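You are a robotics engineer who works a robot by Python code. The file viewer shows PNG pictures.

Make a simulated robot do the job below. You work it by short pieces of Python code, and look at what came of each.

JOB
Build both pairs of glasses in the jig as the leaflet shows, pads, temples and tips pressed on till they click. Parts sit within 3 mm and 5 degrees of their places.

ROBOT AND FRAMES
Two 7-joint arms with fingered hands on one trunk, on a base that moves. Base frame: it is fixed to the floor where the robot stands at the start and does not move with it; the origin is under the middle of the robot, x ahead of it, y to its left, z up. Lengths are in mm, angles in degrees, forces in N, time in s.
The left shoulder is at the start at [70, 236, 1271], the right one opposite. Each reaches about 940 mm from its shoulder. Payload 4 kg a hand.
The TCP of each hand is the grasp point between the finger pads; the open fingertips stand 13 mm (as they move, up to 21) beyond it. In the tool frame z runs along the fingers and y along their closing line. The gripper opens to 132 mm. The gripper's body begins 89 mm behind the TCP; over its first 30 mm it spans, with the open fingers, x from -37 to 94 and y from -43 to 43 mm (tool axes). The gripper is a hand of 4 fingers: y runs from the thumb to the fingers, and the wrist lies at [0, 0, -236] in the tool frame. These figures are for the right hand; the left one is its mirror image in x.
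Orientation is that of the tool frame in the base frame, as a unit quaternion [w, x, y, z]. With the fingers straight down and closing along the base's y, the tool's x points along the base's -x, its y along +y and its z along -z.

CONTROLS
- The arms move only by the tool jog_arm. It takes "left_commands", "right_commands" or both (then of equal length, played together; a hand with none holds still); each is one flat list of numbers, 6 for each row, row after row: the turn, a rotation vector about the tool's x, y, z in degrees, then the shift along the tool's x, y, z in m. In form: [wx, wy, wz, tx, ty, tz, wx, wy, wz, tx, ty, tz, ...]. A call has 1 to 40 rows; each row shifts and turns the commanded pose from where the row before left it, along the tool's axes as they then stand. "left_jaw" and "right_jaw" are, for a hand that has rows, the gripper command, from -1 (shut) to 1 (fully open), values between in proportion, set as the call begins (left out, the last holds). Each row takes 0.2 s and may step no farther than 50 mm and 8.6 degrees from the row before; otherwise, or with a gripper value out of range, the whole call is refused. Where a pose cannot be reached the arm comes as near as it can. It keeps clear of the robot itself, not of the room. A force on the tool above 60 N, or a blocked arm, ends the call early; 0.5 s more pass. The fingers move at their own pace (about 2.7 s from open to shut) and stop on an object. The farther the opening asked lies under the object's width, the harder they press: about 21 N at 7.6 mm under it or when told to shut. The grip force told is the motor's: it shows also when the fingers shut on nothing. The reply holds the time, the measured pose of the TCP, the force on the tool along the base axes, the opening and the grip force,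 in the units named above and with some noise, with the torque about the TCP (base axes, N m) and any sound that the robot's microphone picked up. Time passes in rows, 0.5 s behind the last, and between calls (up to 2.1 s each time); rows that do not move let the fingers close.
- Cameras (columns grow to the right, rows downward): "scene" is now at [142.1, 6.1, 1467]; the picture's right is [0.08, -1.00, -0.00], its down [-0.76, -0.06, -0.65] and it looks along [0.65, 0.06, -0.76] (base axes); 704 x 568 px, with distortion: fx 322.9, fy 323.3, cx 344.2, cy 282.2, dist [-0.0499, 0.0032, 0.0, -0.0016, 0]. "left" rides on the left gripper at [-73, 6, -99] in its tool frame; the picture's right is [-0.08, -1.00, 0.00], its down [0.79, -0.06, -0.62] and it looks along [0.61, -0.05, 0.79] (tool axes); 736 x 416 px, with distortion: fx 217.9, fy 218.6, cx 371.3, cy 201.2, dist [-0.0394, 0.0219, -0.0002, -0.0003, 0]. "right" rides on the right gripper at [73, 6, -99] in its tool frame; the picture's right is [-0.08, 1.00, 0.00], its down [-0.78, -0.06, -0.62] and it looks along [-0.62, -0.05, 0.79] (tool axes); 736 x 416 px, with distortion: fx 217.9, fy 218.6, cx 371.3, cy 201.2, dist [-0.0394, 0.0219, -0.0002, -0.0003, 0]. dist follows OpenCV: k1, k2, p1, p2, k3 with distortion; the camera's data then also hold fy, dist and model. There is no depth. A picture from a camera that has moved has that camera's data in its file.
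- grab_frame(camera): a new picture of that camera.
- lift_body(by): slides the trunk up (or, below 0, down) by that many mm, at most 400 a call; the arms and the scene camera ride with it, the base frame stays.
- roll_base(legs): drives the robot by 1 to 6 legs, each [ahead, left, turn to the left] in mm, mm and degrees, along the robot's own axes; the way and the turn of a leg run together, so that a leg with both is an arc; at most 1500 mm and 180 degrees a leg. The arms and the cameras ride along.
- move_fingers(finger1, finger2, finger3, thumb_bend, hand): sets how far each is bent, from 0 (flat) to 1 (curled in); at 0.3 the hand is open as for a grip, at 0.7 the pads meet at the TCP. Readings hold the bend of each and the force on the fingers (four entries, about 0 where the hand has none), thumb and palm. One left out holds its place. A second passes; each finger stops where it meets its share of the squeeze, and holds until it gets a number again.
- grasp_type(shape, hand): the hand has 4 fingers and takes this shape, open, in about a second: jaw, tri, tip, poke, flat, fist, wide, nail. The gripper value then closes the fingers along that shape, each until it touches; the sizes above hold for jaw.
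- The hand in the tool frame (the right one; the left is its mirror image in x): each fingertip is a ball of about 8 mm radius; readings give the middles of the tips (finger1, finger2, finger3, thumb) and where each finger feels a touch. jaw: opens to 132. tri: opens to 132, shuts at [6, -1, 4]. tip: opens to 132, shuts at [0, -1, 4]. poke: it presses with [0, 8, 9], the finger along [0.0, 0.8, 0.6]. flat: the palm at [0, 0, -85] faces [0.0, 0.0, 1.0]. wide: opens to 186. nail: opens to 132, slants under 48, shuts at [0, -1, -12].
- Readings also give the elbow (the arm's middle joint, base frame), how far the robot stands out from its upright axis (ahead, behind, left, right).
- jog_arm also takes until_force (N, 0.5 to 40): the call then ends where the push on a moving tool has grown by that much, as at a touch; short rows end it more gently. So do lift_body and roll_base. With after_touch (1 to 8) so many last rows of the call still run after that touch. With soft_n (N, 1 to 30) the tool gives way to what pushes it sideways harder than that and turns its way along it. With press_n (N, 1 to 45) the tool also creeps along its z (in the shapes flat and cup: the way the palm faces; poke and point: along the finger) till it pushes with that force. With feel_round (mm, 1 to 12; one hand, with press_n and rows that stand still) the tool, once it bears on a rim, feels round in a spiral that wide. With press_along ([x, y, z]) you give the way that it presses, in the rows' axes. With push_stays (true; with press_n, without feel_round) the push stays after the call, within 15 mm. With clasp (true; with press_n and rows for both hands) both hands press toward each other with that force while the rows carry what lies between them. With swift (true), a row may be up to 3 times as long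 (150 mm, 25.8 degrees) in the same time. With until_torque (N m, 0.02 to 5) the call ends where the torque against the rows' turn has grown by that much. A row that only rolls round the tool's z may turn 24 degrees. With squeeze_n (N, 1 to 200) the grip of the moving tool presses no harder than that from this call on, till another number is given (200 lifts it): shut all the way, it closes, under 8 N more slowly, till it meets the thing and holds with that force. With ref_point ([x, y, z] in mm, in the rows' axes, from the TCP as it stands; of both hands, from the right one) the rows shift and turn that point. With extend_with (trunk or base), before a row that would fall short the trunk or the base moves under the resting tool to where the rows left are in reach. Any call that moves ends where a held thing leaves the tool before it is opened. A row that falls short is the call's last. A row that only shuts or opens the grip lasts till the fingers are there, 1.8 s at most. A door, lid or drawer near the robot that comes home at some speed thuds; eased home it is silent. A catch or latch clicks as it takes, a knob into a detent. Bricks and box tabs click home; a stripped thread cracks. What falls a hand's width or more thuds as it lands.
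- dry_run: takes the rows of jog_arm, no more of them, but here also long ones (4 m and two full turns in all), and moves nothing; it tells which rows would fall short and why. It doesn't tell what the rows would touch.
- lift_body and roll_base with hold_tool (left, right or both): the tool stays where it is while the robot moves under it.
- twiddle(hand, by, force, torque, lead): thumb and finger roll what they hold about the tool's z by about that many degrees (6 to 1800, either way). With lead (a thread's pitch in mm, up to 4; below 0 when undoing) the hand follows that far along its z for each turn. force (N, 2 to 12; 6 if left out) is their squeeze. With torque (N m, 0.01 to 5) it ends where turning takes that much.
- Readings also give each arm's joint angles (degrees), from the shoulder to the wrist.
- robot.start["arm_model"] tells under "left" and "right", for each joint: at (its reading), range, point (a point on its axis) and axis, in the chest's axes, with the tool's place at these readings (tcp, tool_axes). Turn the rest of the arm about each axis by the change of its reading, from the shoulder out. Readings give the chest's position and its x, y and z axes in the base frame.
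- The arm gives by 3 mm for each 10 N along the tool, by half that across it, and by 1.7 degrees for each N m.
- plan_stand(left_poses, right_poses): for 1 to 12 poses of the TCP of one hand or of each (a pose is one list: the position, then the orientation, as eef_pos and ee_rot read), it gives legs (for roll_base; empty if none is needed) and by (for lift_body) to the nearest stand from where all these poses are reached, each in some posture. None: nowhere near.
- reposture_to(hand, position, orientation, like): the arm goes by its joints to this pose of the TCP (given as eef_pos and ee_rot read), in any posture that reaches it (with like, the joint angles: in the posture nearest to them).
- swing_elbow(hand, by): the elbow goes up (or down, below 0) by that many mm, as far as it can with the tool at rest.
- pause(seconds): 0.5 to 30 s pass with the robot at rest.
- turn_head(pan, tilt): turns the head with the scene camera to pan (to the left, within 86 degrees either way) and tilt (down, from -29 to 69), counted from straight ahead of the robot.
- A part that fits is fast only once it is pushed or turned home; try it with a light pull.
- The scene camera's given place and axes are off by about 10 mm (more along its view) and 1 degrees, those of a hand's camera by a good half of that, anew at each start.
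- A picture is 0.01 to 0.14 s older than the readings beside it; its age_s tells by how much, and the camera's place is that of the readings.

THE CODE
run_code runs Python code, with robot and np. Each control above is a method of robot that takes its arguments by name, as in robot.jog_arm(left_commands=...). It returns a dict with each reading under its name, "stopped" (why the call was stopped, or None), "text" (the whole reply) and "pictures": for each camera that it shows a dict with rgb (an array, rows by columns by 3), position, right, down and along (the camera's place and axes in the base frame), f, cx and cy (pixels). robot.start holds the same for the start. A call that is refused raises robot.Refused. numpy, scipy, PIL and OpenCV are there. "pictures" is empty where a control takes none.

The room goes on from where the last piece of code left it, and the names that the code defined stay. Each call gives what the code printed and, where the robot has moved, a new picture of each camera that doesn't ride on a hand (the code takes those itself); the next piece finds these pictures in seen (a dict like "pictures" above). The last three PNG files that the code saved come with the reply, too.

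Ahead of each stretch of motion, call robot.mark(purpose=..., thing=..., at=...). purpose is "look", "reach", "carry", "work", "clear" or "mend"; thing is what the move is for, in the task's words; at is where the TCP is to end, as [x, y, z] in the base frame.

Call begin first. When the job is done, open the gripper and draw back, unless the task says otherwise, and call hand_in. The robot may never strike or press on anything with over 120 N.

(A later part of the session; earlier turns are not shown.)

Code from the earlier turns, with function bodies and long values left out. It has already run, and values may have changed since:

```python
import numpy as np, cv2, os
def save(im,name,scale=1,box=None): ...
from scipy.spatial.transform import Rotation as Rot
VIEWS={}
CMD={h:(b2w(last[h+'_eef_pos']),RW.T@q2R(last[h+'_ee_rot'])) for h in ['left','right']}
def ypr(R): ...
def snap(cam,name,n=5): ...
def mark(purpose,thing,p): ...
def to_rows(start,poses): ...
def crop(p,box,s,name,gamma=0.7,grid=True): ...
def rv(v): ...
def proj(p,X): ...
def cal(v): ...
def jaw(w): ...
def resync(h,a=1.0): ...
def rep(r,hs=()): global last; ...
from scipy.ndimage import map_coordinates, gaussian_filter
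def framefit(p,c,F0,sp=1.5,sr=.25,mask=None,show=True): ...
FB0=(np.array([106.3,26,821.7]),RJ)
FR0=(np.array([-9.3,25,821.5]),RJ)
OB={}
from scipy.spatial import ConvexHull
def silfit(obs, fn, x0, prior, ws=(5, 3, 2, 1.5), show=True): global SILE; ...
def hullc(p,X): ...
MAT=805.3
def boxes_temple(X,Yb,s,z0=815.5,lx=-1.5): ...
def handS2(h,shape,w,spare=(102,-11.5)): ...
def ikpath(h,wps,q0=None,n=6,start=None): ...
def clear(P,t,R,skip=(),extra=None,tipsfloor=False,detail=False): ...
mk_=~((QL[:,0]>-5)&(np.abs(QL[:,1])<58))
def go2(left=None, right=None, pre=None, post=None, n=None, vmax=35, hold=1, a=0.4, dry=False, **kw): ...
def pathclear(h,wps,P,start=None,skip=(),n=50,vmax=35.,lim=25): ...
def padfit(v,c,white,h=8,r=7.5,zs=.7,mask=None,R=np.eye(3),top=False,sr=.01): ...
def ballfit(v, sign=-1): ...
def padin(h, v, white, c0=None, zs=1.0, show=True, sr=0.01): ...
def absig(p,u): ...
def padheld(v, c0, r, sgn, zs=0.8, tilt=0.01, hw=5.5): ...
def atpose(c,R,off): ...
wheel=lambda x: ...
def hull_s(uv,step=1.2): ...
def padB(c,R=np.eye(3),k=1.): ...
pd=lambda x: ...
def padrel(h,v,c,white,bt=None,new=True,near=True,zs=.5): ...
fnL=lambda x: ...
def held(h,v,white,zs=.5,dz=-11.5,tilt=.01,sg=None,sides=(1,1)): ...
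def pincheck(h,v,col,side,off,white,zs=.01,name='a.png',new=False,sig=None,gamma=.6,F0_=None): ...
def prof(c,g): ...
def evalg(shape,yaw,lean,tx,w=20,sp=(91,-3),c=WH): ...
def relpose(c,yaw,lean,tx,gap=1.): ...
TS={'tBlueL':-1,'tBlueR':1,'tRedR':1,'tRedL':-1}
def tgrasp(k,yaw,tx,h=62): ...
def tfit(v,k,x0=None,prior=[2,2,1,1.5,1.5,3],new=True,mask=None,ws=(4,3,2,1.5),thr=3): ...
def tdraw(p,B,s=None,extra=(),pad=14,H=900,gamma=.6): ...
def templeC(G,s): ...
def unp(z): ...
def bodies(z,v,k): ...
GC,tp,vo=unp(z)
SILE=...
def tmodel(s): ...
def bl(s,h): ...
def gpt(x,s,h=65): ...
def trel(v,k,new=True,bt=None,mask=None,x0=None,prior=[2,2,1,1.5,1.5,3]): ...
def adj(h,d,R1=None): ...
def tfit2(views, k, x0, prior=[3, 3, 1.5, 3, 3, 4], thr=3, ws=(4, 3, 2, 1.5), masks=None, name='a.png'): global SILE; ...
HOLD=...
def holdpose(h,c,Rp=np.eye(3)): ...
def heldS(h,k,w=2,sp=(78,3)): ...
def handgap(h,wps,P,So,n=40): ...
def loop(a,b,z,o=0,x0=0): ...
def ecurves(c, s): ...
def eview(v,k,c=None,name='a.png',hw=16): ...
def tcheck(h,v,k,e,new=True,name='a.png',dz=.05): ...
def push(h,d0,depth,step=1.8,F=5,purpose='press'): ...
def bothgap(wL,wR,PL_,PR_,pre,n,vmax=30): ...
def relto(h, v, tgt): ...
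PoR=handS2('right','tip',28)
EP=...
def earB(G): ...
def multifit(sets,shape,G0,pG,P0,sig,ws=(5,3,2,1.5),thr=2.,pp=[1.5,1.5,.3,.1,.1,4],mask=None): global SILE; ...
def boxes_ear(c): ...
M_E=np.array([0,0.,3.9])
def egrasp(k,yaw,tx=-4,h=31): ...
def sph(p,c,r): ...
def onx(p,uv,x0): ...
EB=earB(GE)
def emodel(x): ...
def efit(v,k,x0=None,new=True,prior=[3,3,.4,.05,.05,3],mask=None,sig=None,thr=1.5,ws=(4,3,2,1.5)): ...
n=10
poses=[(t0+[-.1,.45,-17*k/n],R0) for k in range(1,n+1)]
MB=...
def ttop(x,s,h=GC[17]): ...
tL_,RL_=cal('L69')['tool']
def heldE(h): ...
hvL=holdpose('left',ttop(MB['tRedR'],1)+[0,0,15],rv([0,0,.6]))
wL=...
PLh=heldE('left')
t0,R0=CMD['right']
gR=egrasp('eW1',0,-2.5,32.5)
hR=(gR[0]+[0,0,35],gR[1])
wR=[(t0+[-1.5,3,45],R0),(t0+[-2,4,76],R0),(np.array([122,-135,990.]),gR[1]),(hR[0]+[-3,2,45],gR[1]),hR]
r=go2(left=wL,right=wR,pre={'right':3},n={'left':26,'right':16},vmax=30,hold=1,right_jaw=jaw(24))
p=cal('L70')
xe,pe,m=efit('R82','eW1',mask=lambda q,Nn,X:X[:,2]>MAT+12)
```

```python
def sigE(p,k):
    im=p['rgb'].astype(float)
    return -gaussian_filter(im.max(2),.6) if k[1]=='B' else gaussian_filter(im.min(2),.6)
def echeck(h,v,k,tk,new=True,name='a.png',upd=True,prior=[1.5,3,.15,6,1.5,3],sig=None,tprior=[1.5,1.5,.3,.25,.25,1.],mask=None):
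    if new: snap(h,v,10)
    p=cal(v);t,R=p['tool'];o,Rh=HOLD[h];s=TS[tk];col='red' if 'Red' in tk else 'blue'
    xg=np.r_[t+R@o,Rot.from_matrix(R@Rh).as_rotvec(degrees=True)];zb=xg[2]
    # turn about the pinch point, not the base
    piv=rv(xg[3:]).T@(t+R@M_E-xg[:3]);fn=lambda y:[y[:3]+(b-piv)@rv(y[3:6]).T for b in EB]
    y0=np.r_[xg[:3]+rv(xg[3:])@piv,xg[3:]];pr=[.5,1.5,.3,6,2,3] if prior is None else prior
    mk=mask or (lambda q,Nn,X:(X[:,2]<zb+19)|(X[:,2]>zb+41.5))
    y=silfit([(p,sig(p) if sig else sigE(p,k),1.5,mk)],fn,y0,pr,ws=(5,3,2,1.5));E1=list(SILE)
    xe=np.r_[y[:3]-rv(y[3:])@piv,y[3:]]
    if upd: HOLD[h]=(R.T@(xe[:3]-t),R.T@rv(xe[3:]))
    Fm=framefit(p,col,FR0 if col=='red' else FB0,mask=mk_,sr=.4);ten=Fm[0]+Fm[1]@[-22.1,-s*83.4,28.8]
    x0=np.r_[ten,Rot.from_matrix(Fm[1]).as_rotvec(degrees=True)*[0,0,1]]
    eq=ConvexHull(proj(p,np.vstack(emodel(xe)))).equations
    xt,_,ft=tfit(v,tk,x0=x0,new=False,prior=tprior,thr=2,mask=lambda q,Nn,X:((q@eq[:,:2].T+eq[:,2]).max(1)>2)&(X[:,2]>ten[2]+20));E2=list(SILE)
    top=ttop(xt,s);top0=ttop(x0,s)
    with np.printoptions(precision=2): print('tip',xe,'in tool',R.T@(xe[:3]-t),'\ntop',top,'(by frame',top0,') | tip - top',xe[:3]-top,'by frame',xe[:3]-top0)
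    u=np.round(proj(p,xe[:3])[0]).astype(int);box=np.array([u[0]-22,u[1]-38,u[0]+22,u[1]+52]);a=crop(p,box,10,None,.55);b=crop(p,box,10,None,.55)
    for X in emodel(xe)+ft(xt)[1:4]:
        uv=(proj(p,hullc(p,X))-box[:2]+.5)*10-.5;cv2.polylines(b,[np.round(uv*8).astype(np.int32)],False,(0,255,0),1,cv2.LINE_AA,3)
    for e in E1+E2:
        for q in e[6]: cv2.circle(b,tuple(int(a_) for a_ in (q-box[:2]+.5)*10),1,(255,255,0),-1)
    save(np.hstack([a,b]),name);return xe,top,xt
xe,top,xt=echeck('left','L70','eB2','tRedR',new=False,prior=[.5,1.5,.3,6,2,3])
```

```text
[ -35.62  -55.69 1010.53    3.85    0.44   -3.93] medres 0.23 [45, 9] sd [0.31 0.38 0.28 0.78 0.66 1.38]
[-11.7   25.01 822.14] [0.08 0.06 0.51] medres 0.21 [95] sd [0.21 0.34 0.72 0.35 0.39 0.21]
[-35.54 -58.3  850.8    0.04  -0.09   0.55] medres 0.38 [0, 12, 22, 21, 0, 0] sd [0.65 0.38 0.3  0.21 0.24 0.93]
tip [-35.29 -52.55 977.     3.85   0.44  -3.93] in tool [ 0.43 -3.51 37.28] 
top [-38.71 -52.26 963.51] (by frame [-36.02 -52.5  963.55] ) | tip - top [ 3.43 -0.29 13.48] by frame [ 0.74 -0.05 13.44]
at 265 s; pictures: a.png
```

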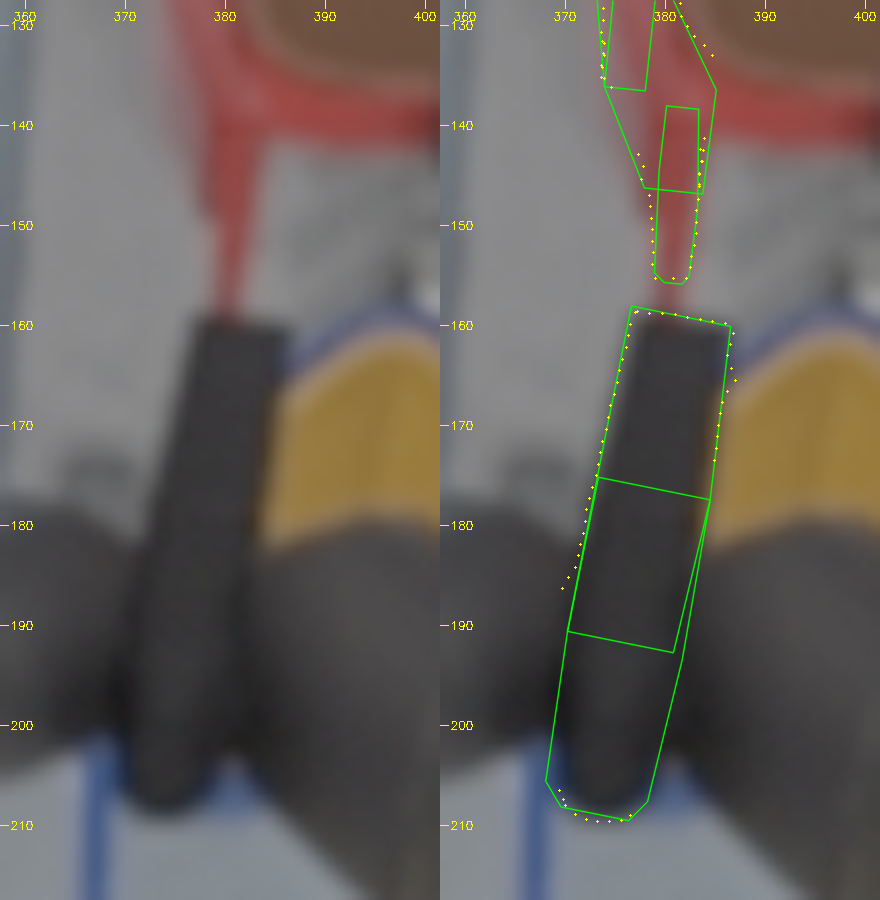

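```python
TPR=[.25,1.,.2,.2,.1,.5]
xe,top,xt=echeck('left','L70','eB2','tRedR',new=False,prior=[.5,1.5,.3,6,2,1.5],tprior=TPR,upd=False,name='c.png')
t,R=cal('L70')['tool'];HOLD['left']=(R.T@(xe[:3]-t),R.T@rv([xe[3],xe[4],-2.]))
tg=holdpose('left',top+[0,0,3.2],rv([0,0,.5]));print(tg[0]-t,ypr(tg[1]))
t0,R0=CMD['left'];tl=(t0+tg[0]-t,tg[1]@R.T@R0)
t1,R1=CMD['right'];tr=(t1+[.6,.8,-34.5],R1)
mark('carry','black ear tip down to the temple top (right hand round the white ear tip)',tl[0])
r=go2(left=[(tl[0]+[0,0,6],tl[1]),tl],right=[(t1+[.6,.8,-8],R1),tr],n={'left':6,'right':8},hold=1,a=0,right_jaw=jaw(17))
xe,top,xt=echeck('left','L71','eB2','tRedR',prior=[.5,1.5,.3,6,2,1.5],tprior=TPR,upd=False)
xw,pe,m=efit('R83','eW1',mask=lambda q,Nn,X:X[:,2]>MAT+12);print(ballfit('R83').ravel());save(tdraw(pe,emodel(xw),pad=90,H=800,gamma=.6),'b.png')
```

```text
[ -35.63  -55.01 1010.52    4.35    0.74   -4.7 ] medres 0.11 [44, 9] sd [0.3  0.36 0.28 0.76 0.65 1.04]
[-11.7   25.01 822.14] [0.08 0.06 0.51] medres 0.21 [95] sd [0.21 0.34 0.72 0.35 0.39 0.21]
[-33.06 -58.33 850.83   0.    -0.01   0.53] medres 0.38 [0, 9, 17, 16, 0, 0] sd [0.24 0.33 0.2  0.18 0.1  0.49]
tip [-35.34 -52.51 977.05   4.35   0.74  -4.7 ] in tool [ 0.37 -3.55 37.23] 
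top [-36.07 -52.21 963.54] (by frame [-36.02 -52.5  963.55] ) | tip - top [ 0.73 -0.3  13.5 ] by frame [ 0.68 -0.01 13.5 ]
[ -1.2   3.1 -10.3] [-176.4   -6.6    0.7]
rows {'left': 6, 'right': 8} every row is in reach
t 267.4 stopped None
  err [ 0.4 -0.1 -0.9] [-0.1  0.1 -0.1]
  left [ -36.1  -50.7 1004.1] [-176.6   -6.6    0.5] F [1.6 0.9 0. ] w 4.6 g 12.0 ff [0.1, 10.0, 0.0, 0.0, 10.0, 0.0] q [ 112.   12. -106.  114.  -64.   13.  106.]
    tips [  0.2   8.8   4.9  -0.4 -10.9   2.5] W [ -35.3  -60.  1000.2  -37.1  -40.2 1000.4] spare [78.5  3.9 78.   4.3]
  err [-0.3 -0.1 -0.5] [-0.1 -0.1 -0.2]
  right [ 147.8 -192.1  841.7] [-0.2 -2.6 -0.3] F [ 0.4 -0.1  0.1] w 16.8 g 0.0 ff [0.0, 0.1, 0.0, 0.0, 0.1, 0.0] q [  96.   23. -126.   78.  -56.   13.   58.]
    tips [  0.2  16.8   5.   -0.6 -17.4   3.8] W [ 147.7 -175.1  837.5  148.3 -209.3  837.1] spare [ 99.1  -9.2 103.3 -11.9]
[ -35.98  -51.09 1000.23    0.75    0.23    0.44] medres 0.09 [31, 8] sd [0.3  0.41 0.28 1.   0.63 1.45]
[-10.65  24.89 821.5 ] [0.03 0.03 0.49] medres 0.13 [95] sd [0.21 0.32 0.65 0.35 0.39 0.2 ]
[-32.04 -58.15 850.26   0.02  -0.     0.61] medres 0.7 [0, 13, 30, 2, 0, 0] sd [0.24 0.31 0.2  0.19 0.1  0.49]
tip [-35.35 -50.92 966.71   0.75   0.23   0.44] in tool [ 0.43 -4.   37.17] 
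top [-35.05 -52.06 962.98] (by frame [-35.01 -52.58 962.99] ) | tip - top [-0.29  1.14  3.73] by frame [-0.33  1.66  3.72]
[ 148.61 -192.24  805.36   -0.      0.     -2.07] medres 0.2 [42, 53] sd [0.48 0.09 0.39 0.05 0.05 1.01]
pinch in tip frame [-0.8  0.3 32.5] | base in tool [-0.6 -1.8 36.3]
[ -0.   17.4   5.   -0.2 -17.1   3.8]
at 267 s; pictures: scene, c.png, a.png, b.png
```

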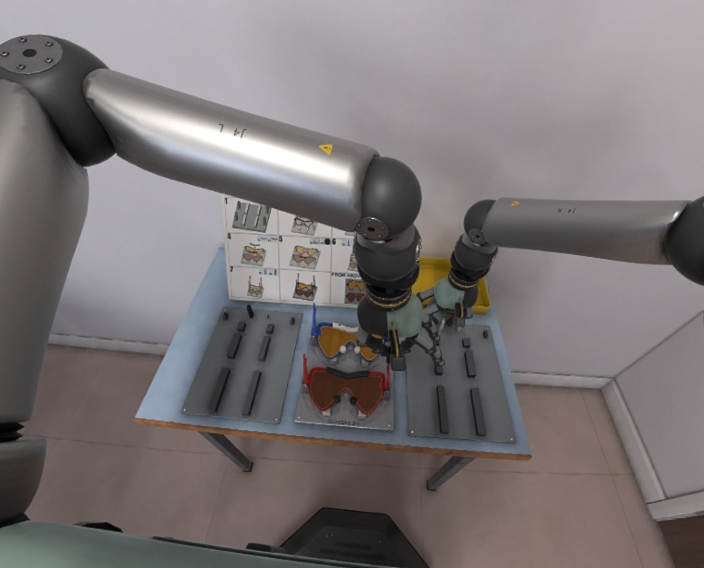

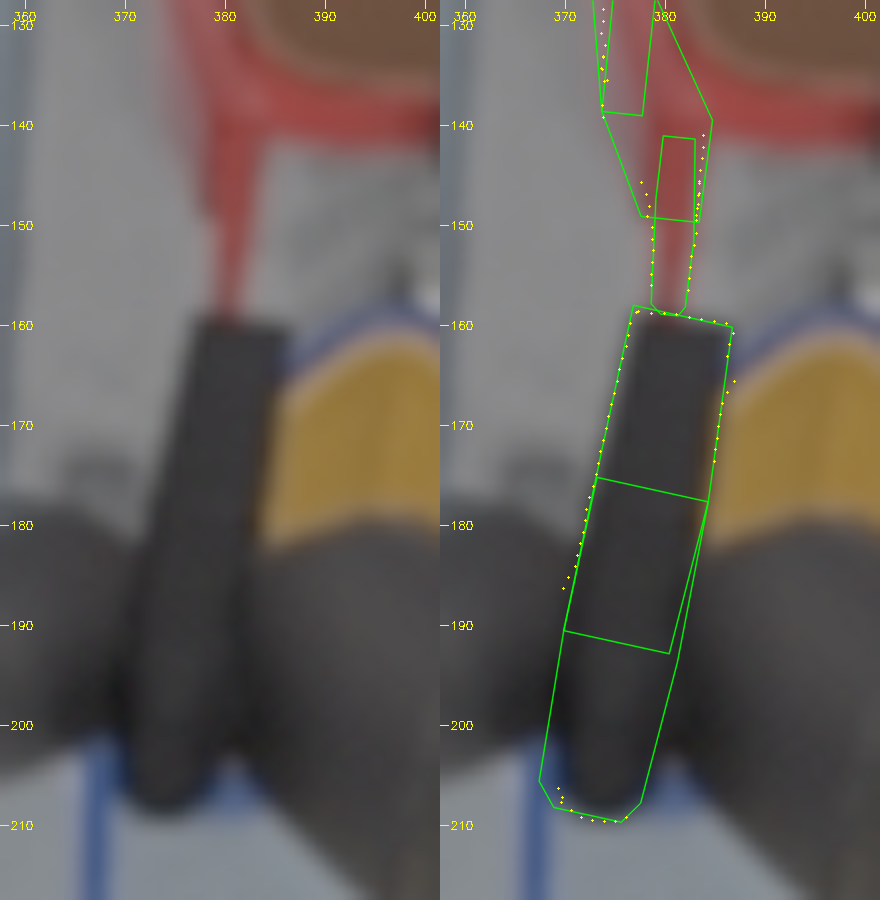

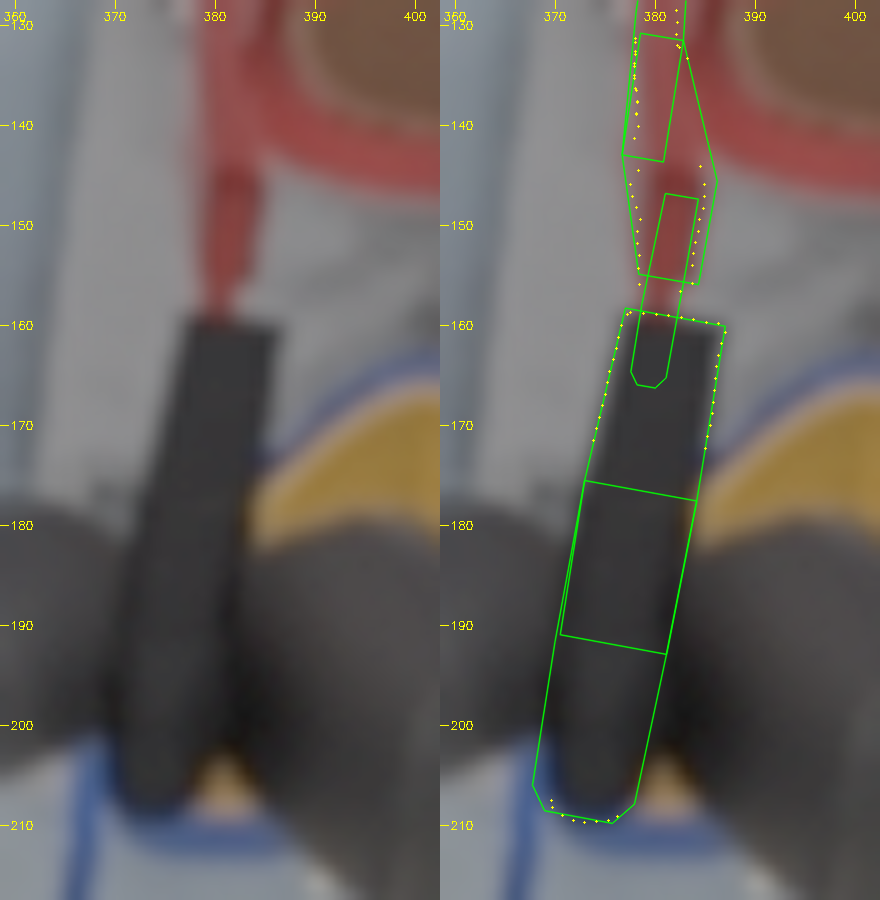

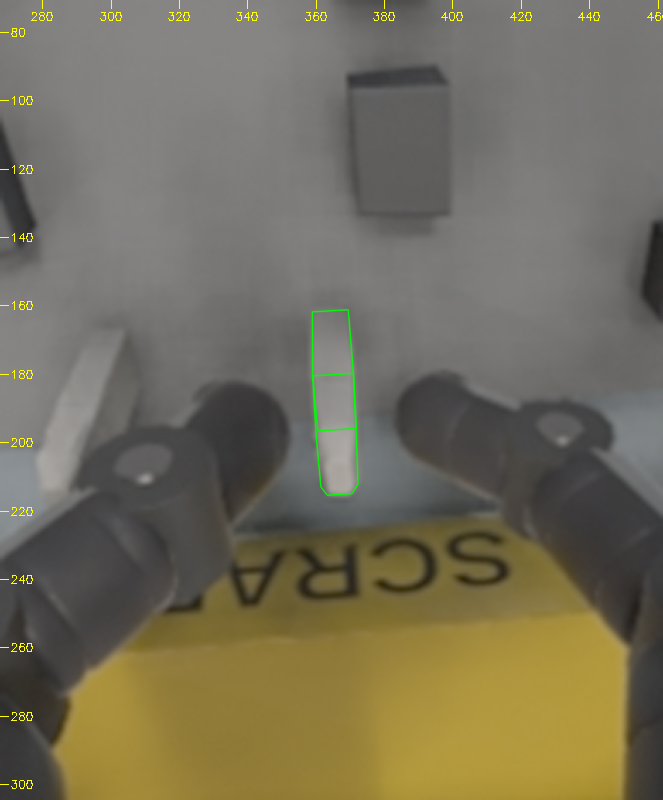

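```python
t0,R0=CMD['left'];poses=[(t0+[.1,-.45,-.6],R0),(t0+[.2,-.85,-1.2],R0)]
rows=np.vstack([to_rows(CMD['left'],poses),np.zeros((3,6))]);CMD['left']=poses[-1]
r=robot.jog_arm(right_commands=[0]*6*5,left_commands=rows.ravel().tolist(),right_jaw=-1,squeeze_n=12);rep(r,('left','right'))
print(r['right_finger forces'],r['right_fingertips'],r.get('right_touch'))
xe,top,xt=echeck('left','L72','eB2','tRedR',prior=[.5,1.5,.3,6,2,1.5],tprior=TPR,upd=False)
xw,pe,m=efit('R84','eW1',prior=[3,3,.3,4,.5,3]);save(tdraw(pe,emodel(xw),pad=30,H=800,gamma=.6),'b.png')
```

```text
t 269.5 stopped None
  left [ -36.3  -50.9 1002.6] [-176.5   -6.6    0.5] F [ 0.  -0.4 -0.1] w 4.6 g 11.6
  right [ 147.7 -192.1  841.7] [-0.2 -2.6 -0.3] F [-0.5 -0.4  0.1] w 3.1 g 11.8
[0.0, 10.7, 0.1, 0.0, 10.6, 0.1] [[23.2, 80.7, 1.6], [0.4, 9.9, 5.4], [-23.2, 79.5, 1.8], [-0.1, -10.5, 3.4]] [None, [-0.2, 4.6, 5.1], None, [-0.5, -3.9, 3.7]]
[-36.21 -51.23 998.72   0.7    0.15   0.43] medres 0.09 [31, 8] sd [0.3  0.41 0.28 1.01 0.62 1.45]
[-11.18  24.41 821.66] [0.07 0.04 0.51] medres 0.15 [95] sd [0.2  0.31 0.65 0.35 0.39 0.2 ]
[-32.51 -59.1  850.37   0.05   0.     0.59] medres 0.55 [0, 10, 27, 2, 0, 0] sd [0.25 0.31 0.2  0.19 0.1  0.49]
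tip [-35.53 -51.09 965.2    0.7    0.15   0.43] in tool [ 0.44 -4.01 37.17] 
top [-35.52 -53.08 963.09] (by frame [-35.51 -53.09 963.09] ) | tip - top [-0.01  1.98  2.11] by frame [-0.01  2.    2.12]
[ 148.14 -192.04  805.32   -1.76    0.02    3.21] medres 0.22 [66, 55] sd [0.32 0.15 0.3  0.36 0.46 0.87]
pinch in tip frame [-0.4 -0.8 32.5] | base in tool [-0.2 -1.6 36.4]
at 270 s; pictures: scene, a.png, b.png
```

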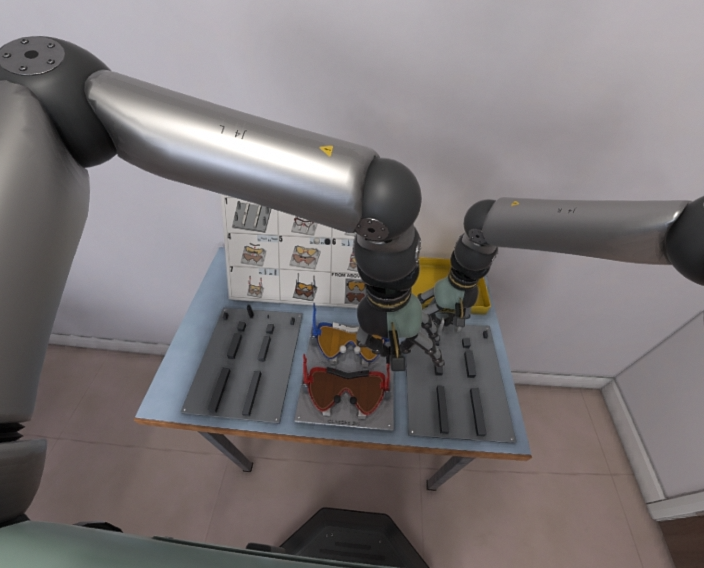

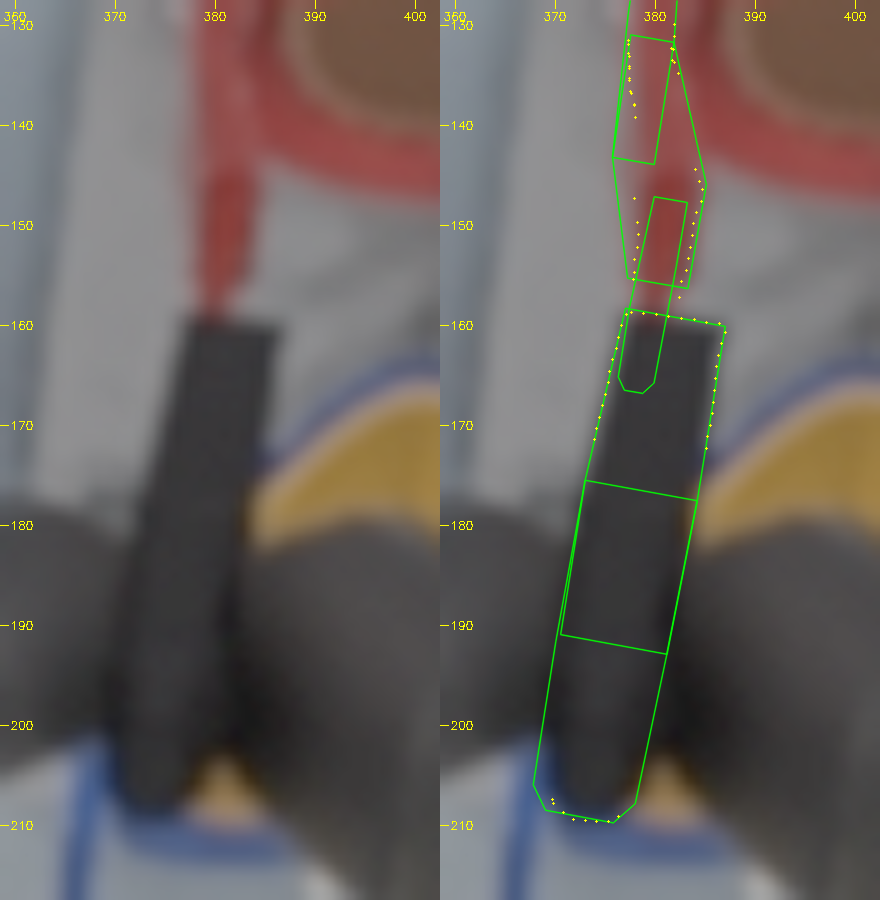

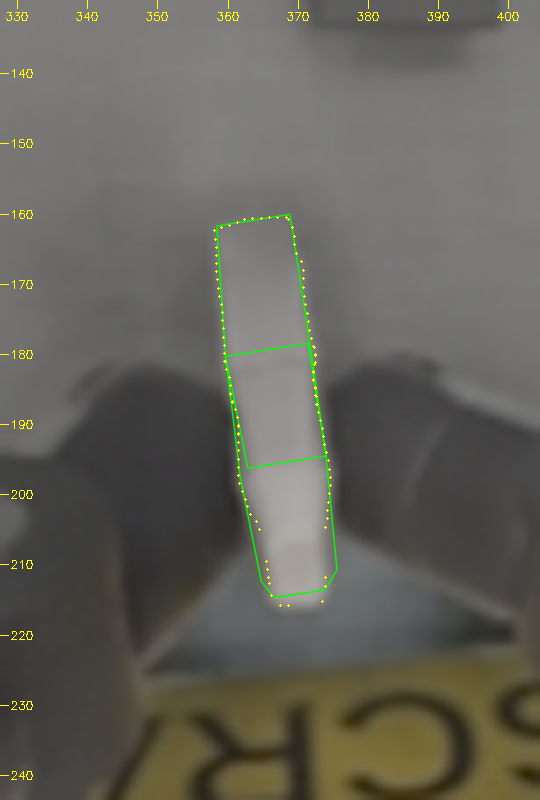

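```python
t0,R0=CMD['left'];poses=[(t0+[0,-.7,0],R0),(t0+[0,-1.3,0],R0)]
rows=to_rows(CMD['left'],poses);CMD['left']=poses[-1]
r=robot.jog_arm(left_commands=rows.ravel().tolist());rep(r,('left',))
xe,top,xt=echeck('left','L73','eB2','tRedR',prior=[.5,1.5,.3,6,2,1.5],tprior=TPR,upd=False)
```

```text
t 270.4 stopped None
  left [ -35.7  -52.4 1003.5] [-176.6   -6.6    0.5] F [-0.   0.1 -0.1] w 4.6 g 11.4
[-35.64 -52.69 999.67   0.54   0.16   0.42] medres 0.08 [32, 8] sd [0.3  0.41 0.28 1.   0.63 1.45]
[-11.    24.41 822.67] [0.13 0.05 0.48] medres 0.22 [96] sd [0.21 0.32 0.66 0.35 0.39 0.2 ]
[-32.42 -58.7  851.28   0.01  -0.01   0.57] medres 0.62 [0, 9, 27, 4, 0, 0] sd [0.24 0.3  0.2  0.18 0.1  0.49]
tip [-34.96 -52.64 966.15   0.54   0.16   0.42] in tool [ 0.44 -3.95 37.18] 
top [-35.44 -52.59 963.99] (by frame [-35.37 -53.11 964.01] ) | tip - top [ 0.48 -0.04  2.16] by frame [0.41 0.48 2.14]
at 270 s; pictures: scene, a.png
```

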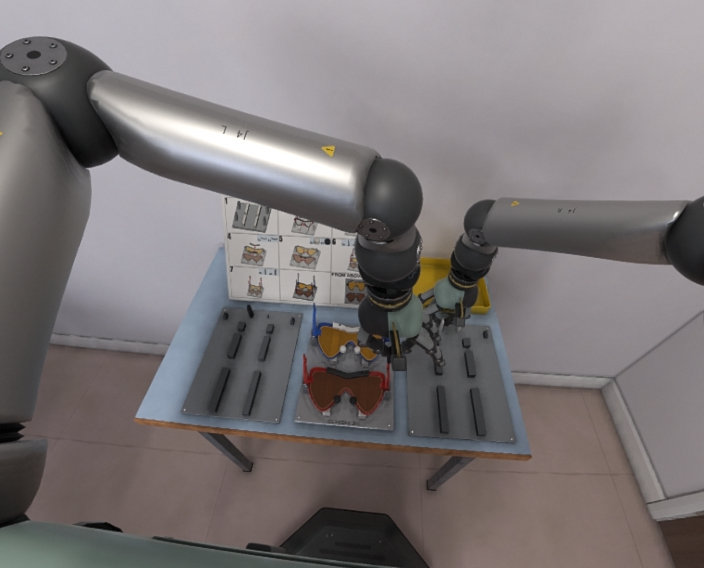

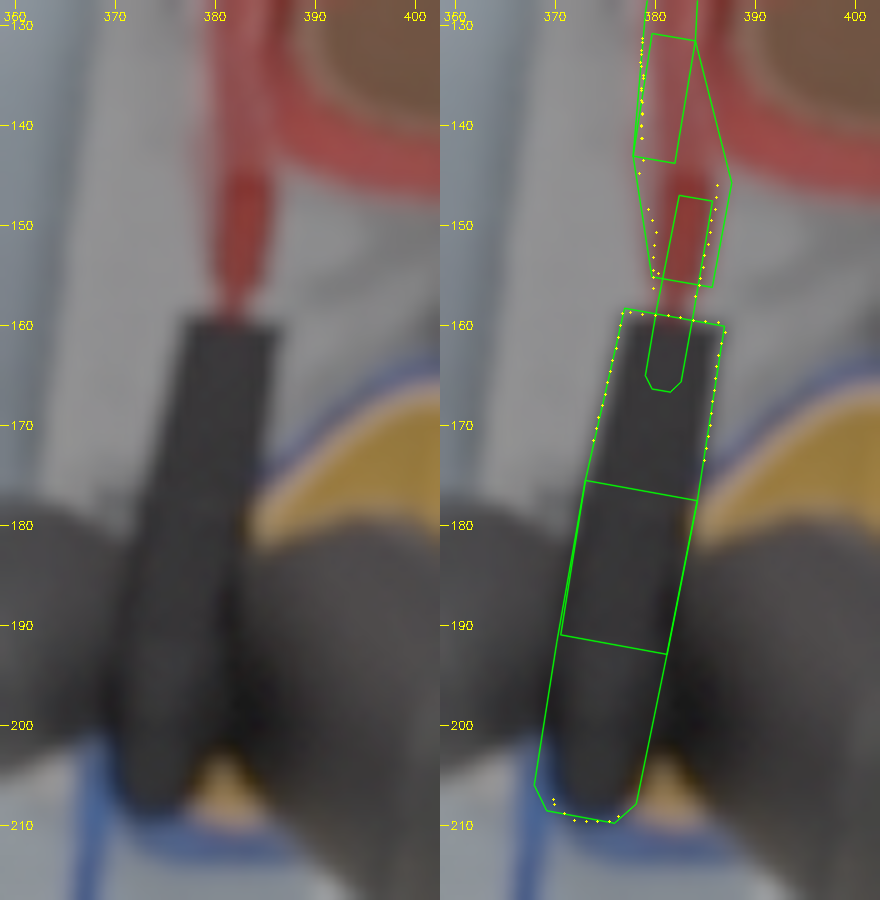

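```python
r=push('left',[-.2,0],30,step=2.5,F=4,purpose='press the black ear tip onto the red right temple')
xe,top,xt=echeck('left','L74','eB2','tRedR',prior=[.5,1.5,.3,6,2,1.5],tprior=TPR,upd=False)
```

```text
t 272.9 stopped stopped in row 10 (left hand): the force on the tool changed by as much as was asked; the commanded pose now lies on the row's line, as far along as the tool got
  left [-35.5 -52.7 983.5] [-176.6   -6.5    0.5] F [-0.3 -0.  -0.3] w 5.1 g 11.8
[0.1, 10.7, 0.1, 0.1, 10.6, 0.1] [[-22.9, 78.5, 3.9], [0.2, 7.8, 5.4], [23.0, 78.0, 4.3], [-0.4, -10.9, 2.5]] [None, [0.4, 3.3, 4.3], None, [0.4, -4.1, 3.5]] M [-25.8  11.6  10. ]
[-35.22 -52.84 979.65  -0.24   0.18   0.52] medres 0.1 [32, 8] sd [0.3  0.37 0.28 0.93 0.64 1.45]
[-10.3   24.31 821.89] [0.1  0.07 0.35] medres 0.19 [95] sd [0.2  0.31 0.61 0.34 0.39 0.19]
[-31.83 -59.05 850.59   0.04   0.01   0.43] medres 0.61 [0, 14, 19, 0, 0, 0] sd [0.25 0.31 0.2  0.19 0.1  0.5 ]
tip [-34.56 -53.25 946.13  -0.24   0.18   0.52] in tool [ 0.58 -3.67 37.17] 
top [-34.8  -53.01 963.3 ] (by frame [-34.84 -53.14 963.29] ) | tip - top [  0.24  -0.24 -17.17] by frame [  0.28  -0.11 -17.16]
at 273 s; pictures: scene, a.png
```

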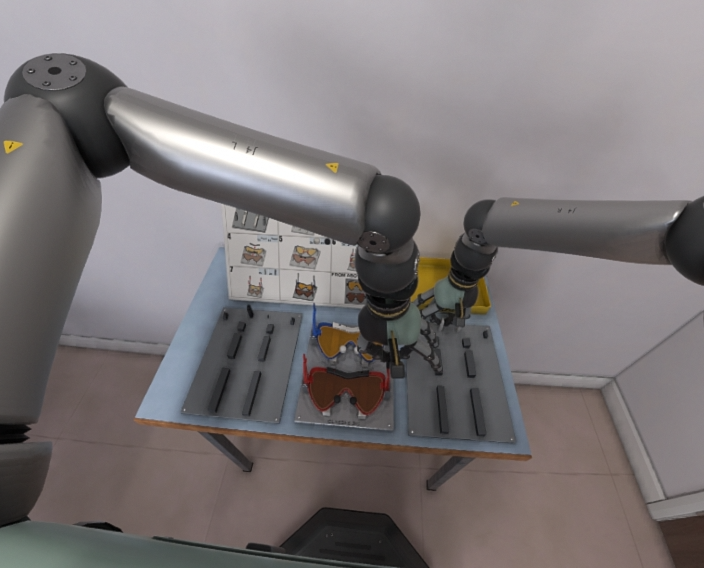

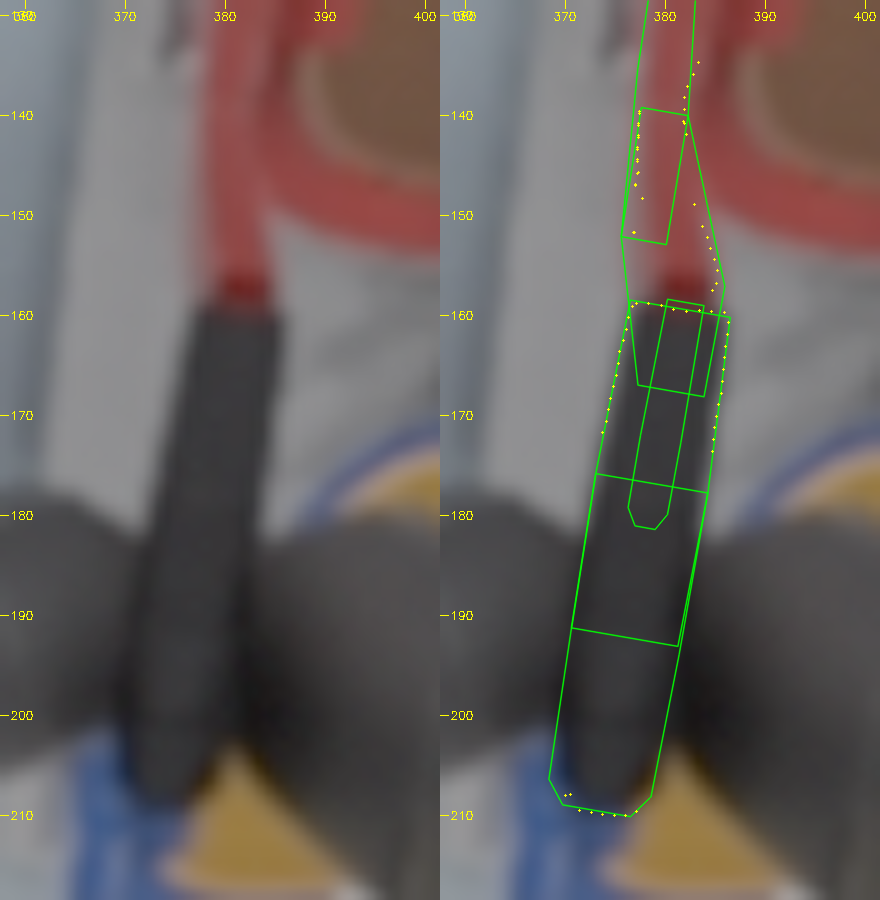

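```python
r=push('left',[0,0],12,step=1.7,F=10,purpose='press the black ear tip home')
xe,top,xt=echeck('left','L75','eB2','tRedR',prior=[.5,1.5,.3,6,2,1.5],tprior=TPR,upd=False)
```

```text
t 274.8 stopped None
  left [-35.8 -52.7 975.6] [-176.6   -6.6    0.6] F [-0.2 -0.1  6.8] w 5.2 g 11.8
  >> heard: snap
[0.1, 12.1, 0.0, 0.1, 12.4, 0.1] [[-22.9, 78.5, 3.9], [0.2, 7.8, 5.4], [23.0, 78.0, 4.3], [-0.4, -10.9, 2.5]] [None, [-0.4, 2.8, 4.0], None, [0.6, -3.9, 2.1]] M [-25.8  11.6  10. ]
[-35.37 -52.8  971.87  -0.01   0.36   0.44] medres 0.1 [32, 9] sd [0.36 0.33 0.28 0.86 0.75 1.44]
[-10.84  24.91 822.26] [0.16 0.1  0.28] medres 0.2 [96] sd [0.19 0.31 0.58 0.33 0.38 0.18]
[-32.44 -58.75 850.87   0.04   0.01   0.36] medres 0.48 [0, 14, 17, 0, 0, 0] sd [0.25 0.29 0.2  0.19 0.1  0.5 ]
tip [-34.8  -53.07 938.36  -0.01   0.36   0.44] in tool [ 0.59 -3.88 37.09] 
top [-35.4  -52.71 963.59] (by frame [-35.45 -52.55 963.57] ) | tip - top [  0.6   -0.37 -25.23] by frame [  0.65  -0.53 -25.22]
at 275 s; pictures: scene, a.png
```

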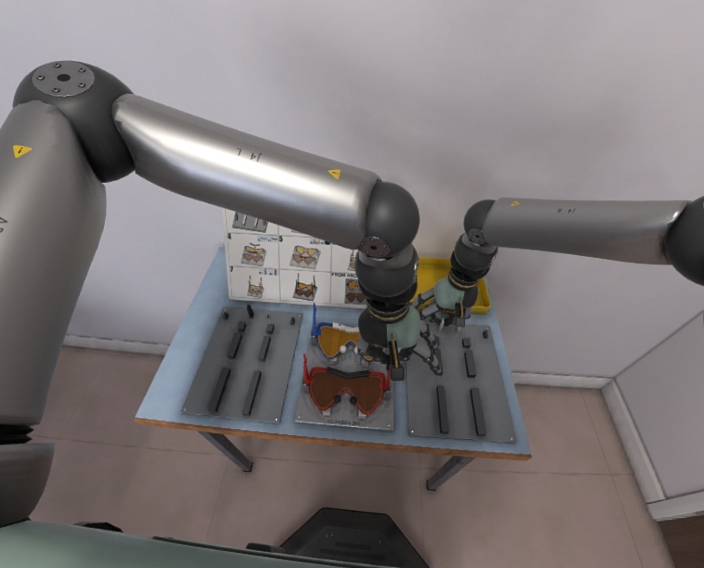

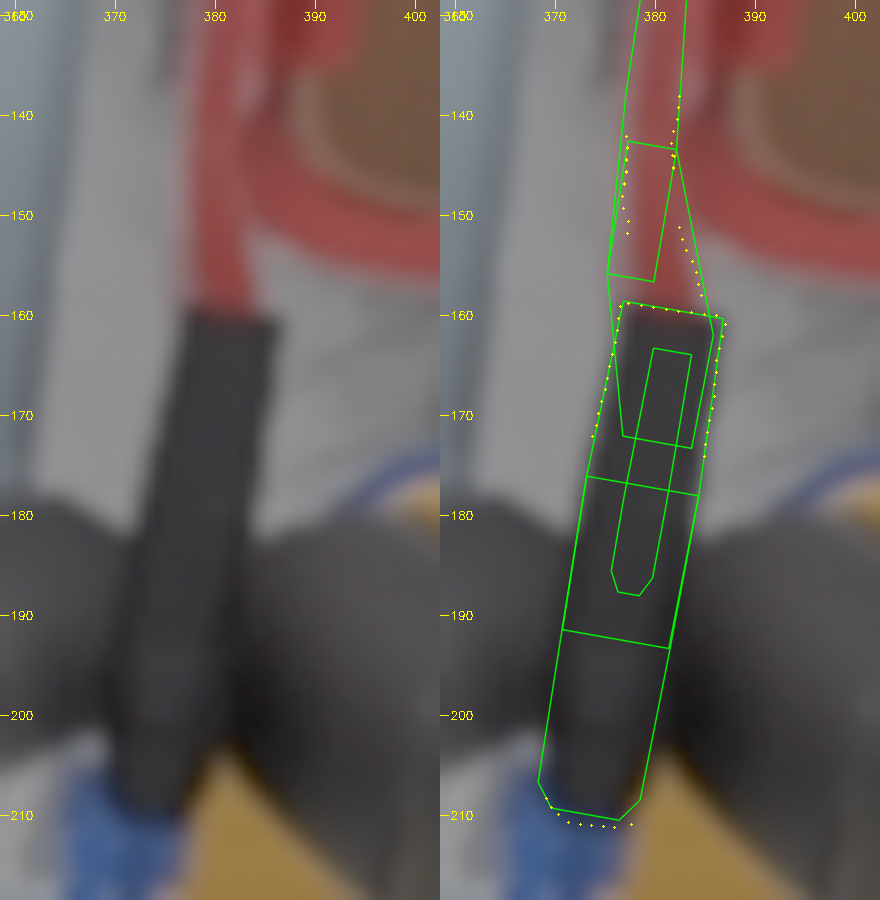

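```python
OB['cRedR']=boxes_ear(np.array([-35,-52.7,938.5]));OB.pop('eW1',None)
tR_,RR_=cal('R84')['tool'];HOLD['right']=(np.array([-.2,-3.2,36.2]),RR_.T@rv([-4,0,1.]))
hvR=holdpose('right',ttop(MB['tBlueL'],-1)+[0,0,15],rv([0,0,.4]));print(hvR[0],ypr(hvR[1]))
resync('right',.5)
t0,R0=CMD['right']
wR=[(t0+[0,0,14],R0),(t0+[0,0,55],R0),(np.array([135,-175,990.]),R0),(np.array([108,-100,1030.]),hvR[1]),(np.array([85,65,1033.]),hvR[1]),hvR]
PRh=heldE('right');pathclear('right',wR,PRh,n=100,lim=45);ikpath('right',wR+[holdpose('right',ttop(MB['tBlueL'],-1,88))])
gL=egrasp('eB1',180,-6,30);hL=(gL[0]+[0,0,37],gL[1]);print(clear(handS2('left','tip',19),*gL,skip=['eB1'],detail=True),clear(handS2('left','tip',5,(78,4)),*gL,skip=['eB1'],detail=True))
t0,R0=CMD['left']
wL=[(t0+[0,0,25],R0),(t0+[0,0,45],R0),(np.array([-5,110,1022.]),gL[1]),(np.array([85,270,990.]),gL[1]),(hL[0]+[-6,0,35],gL[1]),hL]
PoL=handS2('left','tip',22);pathclear('left',wL,PoL,n=100,lim=45);ikpath('left',wL+[gL])
bothgap(wL,wR,PoL,PRh,{'left':3,'right':4},{'left':20,'right':24})
go2(left=wL,right=wR,pre={'left':3,'right':4},n={'left':20,'right':24},vmax=30,dry=True)
```

```text
[  81.5  101.9 1014.6] [-0.8 -6.6 -0.3]
right clear: {'mat': (1.0, 'part', 0), 'eW2': (9.4, 'thumb', 0), 'pegs': (12.4, 'spare', 0), 'scrap': (23.2, 'spare', 0), 'trayB': (26.2, 'part', 4), 'mBlueR': (33.0, 'part', 63), 'mBlueL': (13.7, 'part', 99)}
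[ 148. -192.  856.] [-0.2 -2.6 -0.2] q [  91.   26. -111.   75.  -67.    8.   51.] err 0.0 margin 17
[ 148. -192.  897.] [-0.2 -2.6 -0.2] q [  97.   26. -114.   78.  -68.   12.   53.] err 0.0 margin 16
[ 135. -175.  990.] [-0.2 -2.6 -0.2] q [ 110.   25. -118.   86.  -69.   21.   60.] err 0.0 margin 15
[ 108. -100. 1030.] [-0.8 -6.6 -0.3] q [ 115.   22. -115.   92.  -67.   24.   72.] err 0.0 margin 17
[  85.   65. 1033.] [-0.8 -6.6 -0.3] q [ 114.   -1. -112.   80.  -65.   28.   85.] err 0.0 margin 19
[  82.  102. 1015.] [-0.8 -6.6 -0.3] q [ 111.   -6. -112.   74.  -65.   27.   85.] err 0.0 margin 17
[ 82. 102. 975.] [-1.2 -6.6 -0.3] q [ 105.   -6. -111.   73.  -65.   22.   84.] err 0.0 margin 17
[(21.7, 'trayR', 'tipT'), (29.0, 'pegs', 'spare'), (36.4, 'mat', 'thumb'), (51.7, 'leaflet', 'spare')] [(17.8, 'trayR', 'spare'), (26.1, 'pegs', 'spare'), (29.8, 'mat', 'spare'), (41.4, 'leaflet', 'spare')]
left clear: {'cRedR': (7.7, 'tipF', 0), 'mRedR': (11.9, 'tipT', 0), 'eB1': (18.6, 'tipT', 99)}
[ -36.  -53. 1001.] [-176.6   -6.6    0.6] q [ 114.   11. -108.  112.  -62.   14.  106.] err 0.0 margin 22
[ -36.  -53. 1021.] [-176.6   -6.6    0.6] q [ 116.   11. -108.  113.  -62.   17.  107.] err 0.0 margin 22
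[  -5.  110. 1022.] [180.  -6.   0.] q [ 118.   35. -113.  120.  -67.   17.   84.] err 0.0 margin 17
[ 85. 270. 990.] [180.  -6.   0.] q [ 113.   48. -119.   98.  -72.   17.   49.] err 0.0 margin 12
[138. 288. 911.] [180.  -6.   0.] q [  98.   42. -114.   80.  -70.   14.   38.] err 0.0 margin 14
[144. 288. 876.] [180.  -6.   0.] q [  93.   41. -111.   75.  -68.   12.   35.] err 0.0 margin 16
[144. 288. 839.] [180.  -6.   0.] q [  87.   40. -108.   72.  -67.    9.   33.] err 0.0 margin 17
gaps [73, 73, 73, 78, 89, 88, 83, 91, 113, 141, 148, 152, 159, 163, 165, 166, 165, 158, 150, 149, 149, 150, 146, 130, 111, 92, 78, 71]
rows {'left': 23, 'right': 28} every row is in reach
at 275 s; pictures: scene
```

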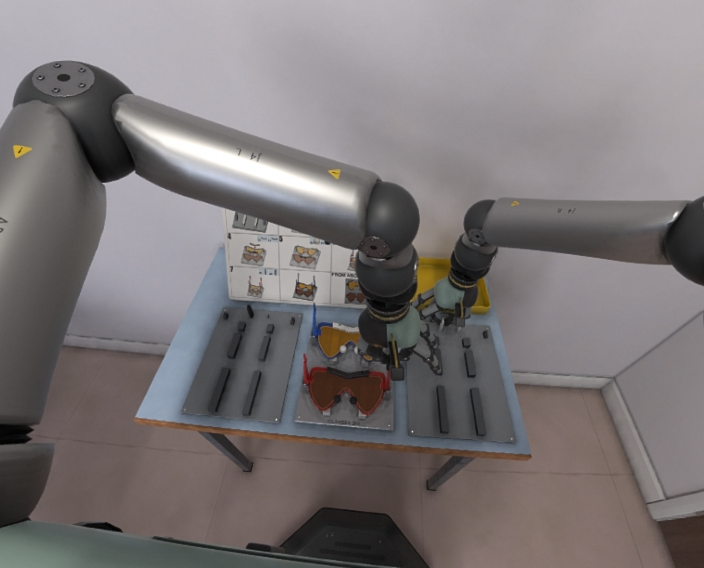

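```python
CMD['left']=(CMD['left'][0]+[0,0,-2],CMD['left'][1])
mark('carry','white ear tip to the blue left temple (left hand on to the second black ear tip)',hvR[0])
r=go2(left=wL,right=wR,pre={'left':3,'right':4},n={'left':20,'right':24},vmax=30,hold=1,left_jaw=jaw(22))
snap('right','R85',10)
save(np.hstack([crop(VIEWS[v],[330,95,400,225],7,None,.7) for v in ['R84','R85']]),'c.png')
xe,top,xt=echeck('right','R85','eW1','tBlueL',new=False,prior=[.5,1.5,.3,6,2,1.5],tprior=TPR,upd=False)
xb,pe,m=efit('L76','eB1');save(tdraw(pe,emodel(xb),pad=35,H=600,gamma=.5),'b.png')
```

```text
rows {'left': 23, 'right': 28} every row is in reach
t 283.0 stopped None
  err [-0.2  0.1 -2.5] [-359.7    0.     0. ]
  left [144.1 287.9 873.6] [-179.7   -6.     0. ] F [ 0.5  0.7 -0.3] w 21.9 g 0.0 ff [0.0, 0.0, 0.1, 0.0, 0.0, 0.1] q [ 100.   40. -124.   79.  -59.   17.   41.]
    tips [  0.7  19.6   5.    0.3 -21.2   3.5] W [144.9 267.9 870.7 144.3 308.7 867.9] spare [100.7 -10.2 101.1 -11.4]
  err [-2.7 -1.3 -1.2] [ 0.2 -0.2 -0.2]
  right [  78.8  100.7 1013.4] [-0.7 -6.8 -0.5] F [-0.  -0.2  0.4] w 3.1 g 12.3 ff [0.1, 10.8, 0.1, 0.0, 10.7, 0.1] q [ 109.   -5. -109.   76.  -67.   24.   85.]
    tips [  0.4   9.9   5.4  -0.1 -10.5   3.4] W [  78.6  111.1 1009.2   78.8   90.6 1008.8] spare [77.3  3.6 76.8  2.6]
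[  78.79  101.93 1009.54    0.81   -0.36    0.54] medres 0.12 [33, 1] sd [0.45 0.53 0.3  1.27 0.97 1.46]
[106.1   24.93 822.26] [-0.08  0.07  0.6 ] medres 0.17 [94] sd [0.21 0.31 0.65 0.35 0.39 0.2 ]
[ 83.18 107.83 850.96  -0.06   0.     0.48] medres 0.62 [0, 14, 40, 12, 0, 0] sd [0.24 0.3  0.2  0.17 0.1  0.49]
tip [ 79.36 102.93 977.11   0.81  -0.36   0.54] in tool [-0.2  -2.06 36.33] 
top [ 80.29 101.78 963.68] (by frame [ 80.29 101.96 963.68] ) | tip - top [-0.94  1.15 13.43] by frame [-0.93  0.97 13.43]
[144.33 286.53 805.34   0.     0.     1.52] medres 0.14 [51, 50] sd [0.31 0.1  0.39 0.05 0.05 1.08]
pinch in tip frame [-0.2  1.  64.4] | base in tool [ 0.2 -5.7 68.1]
at 283 s; pictures: scene, c.png, a.png, b.png
```

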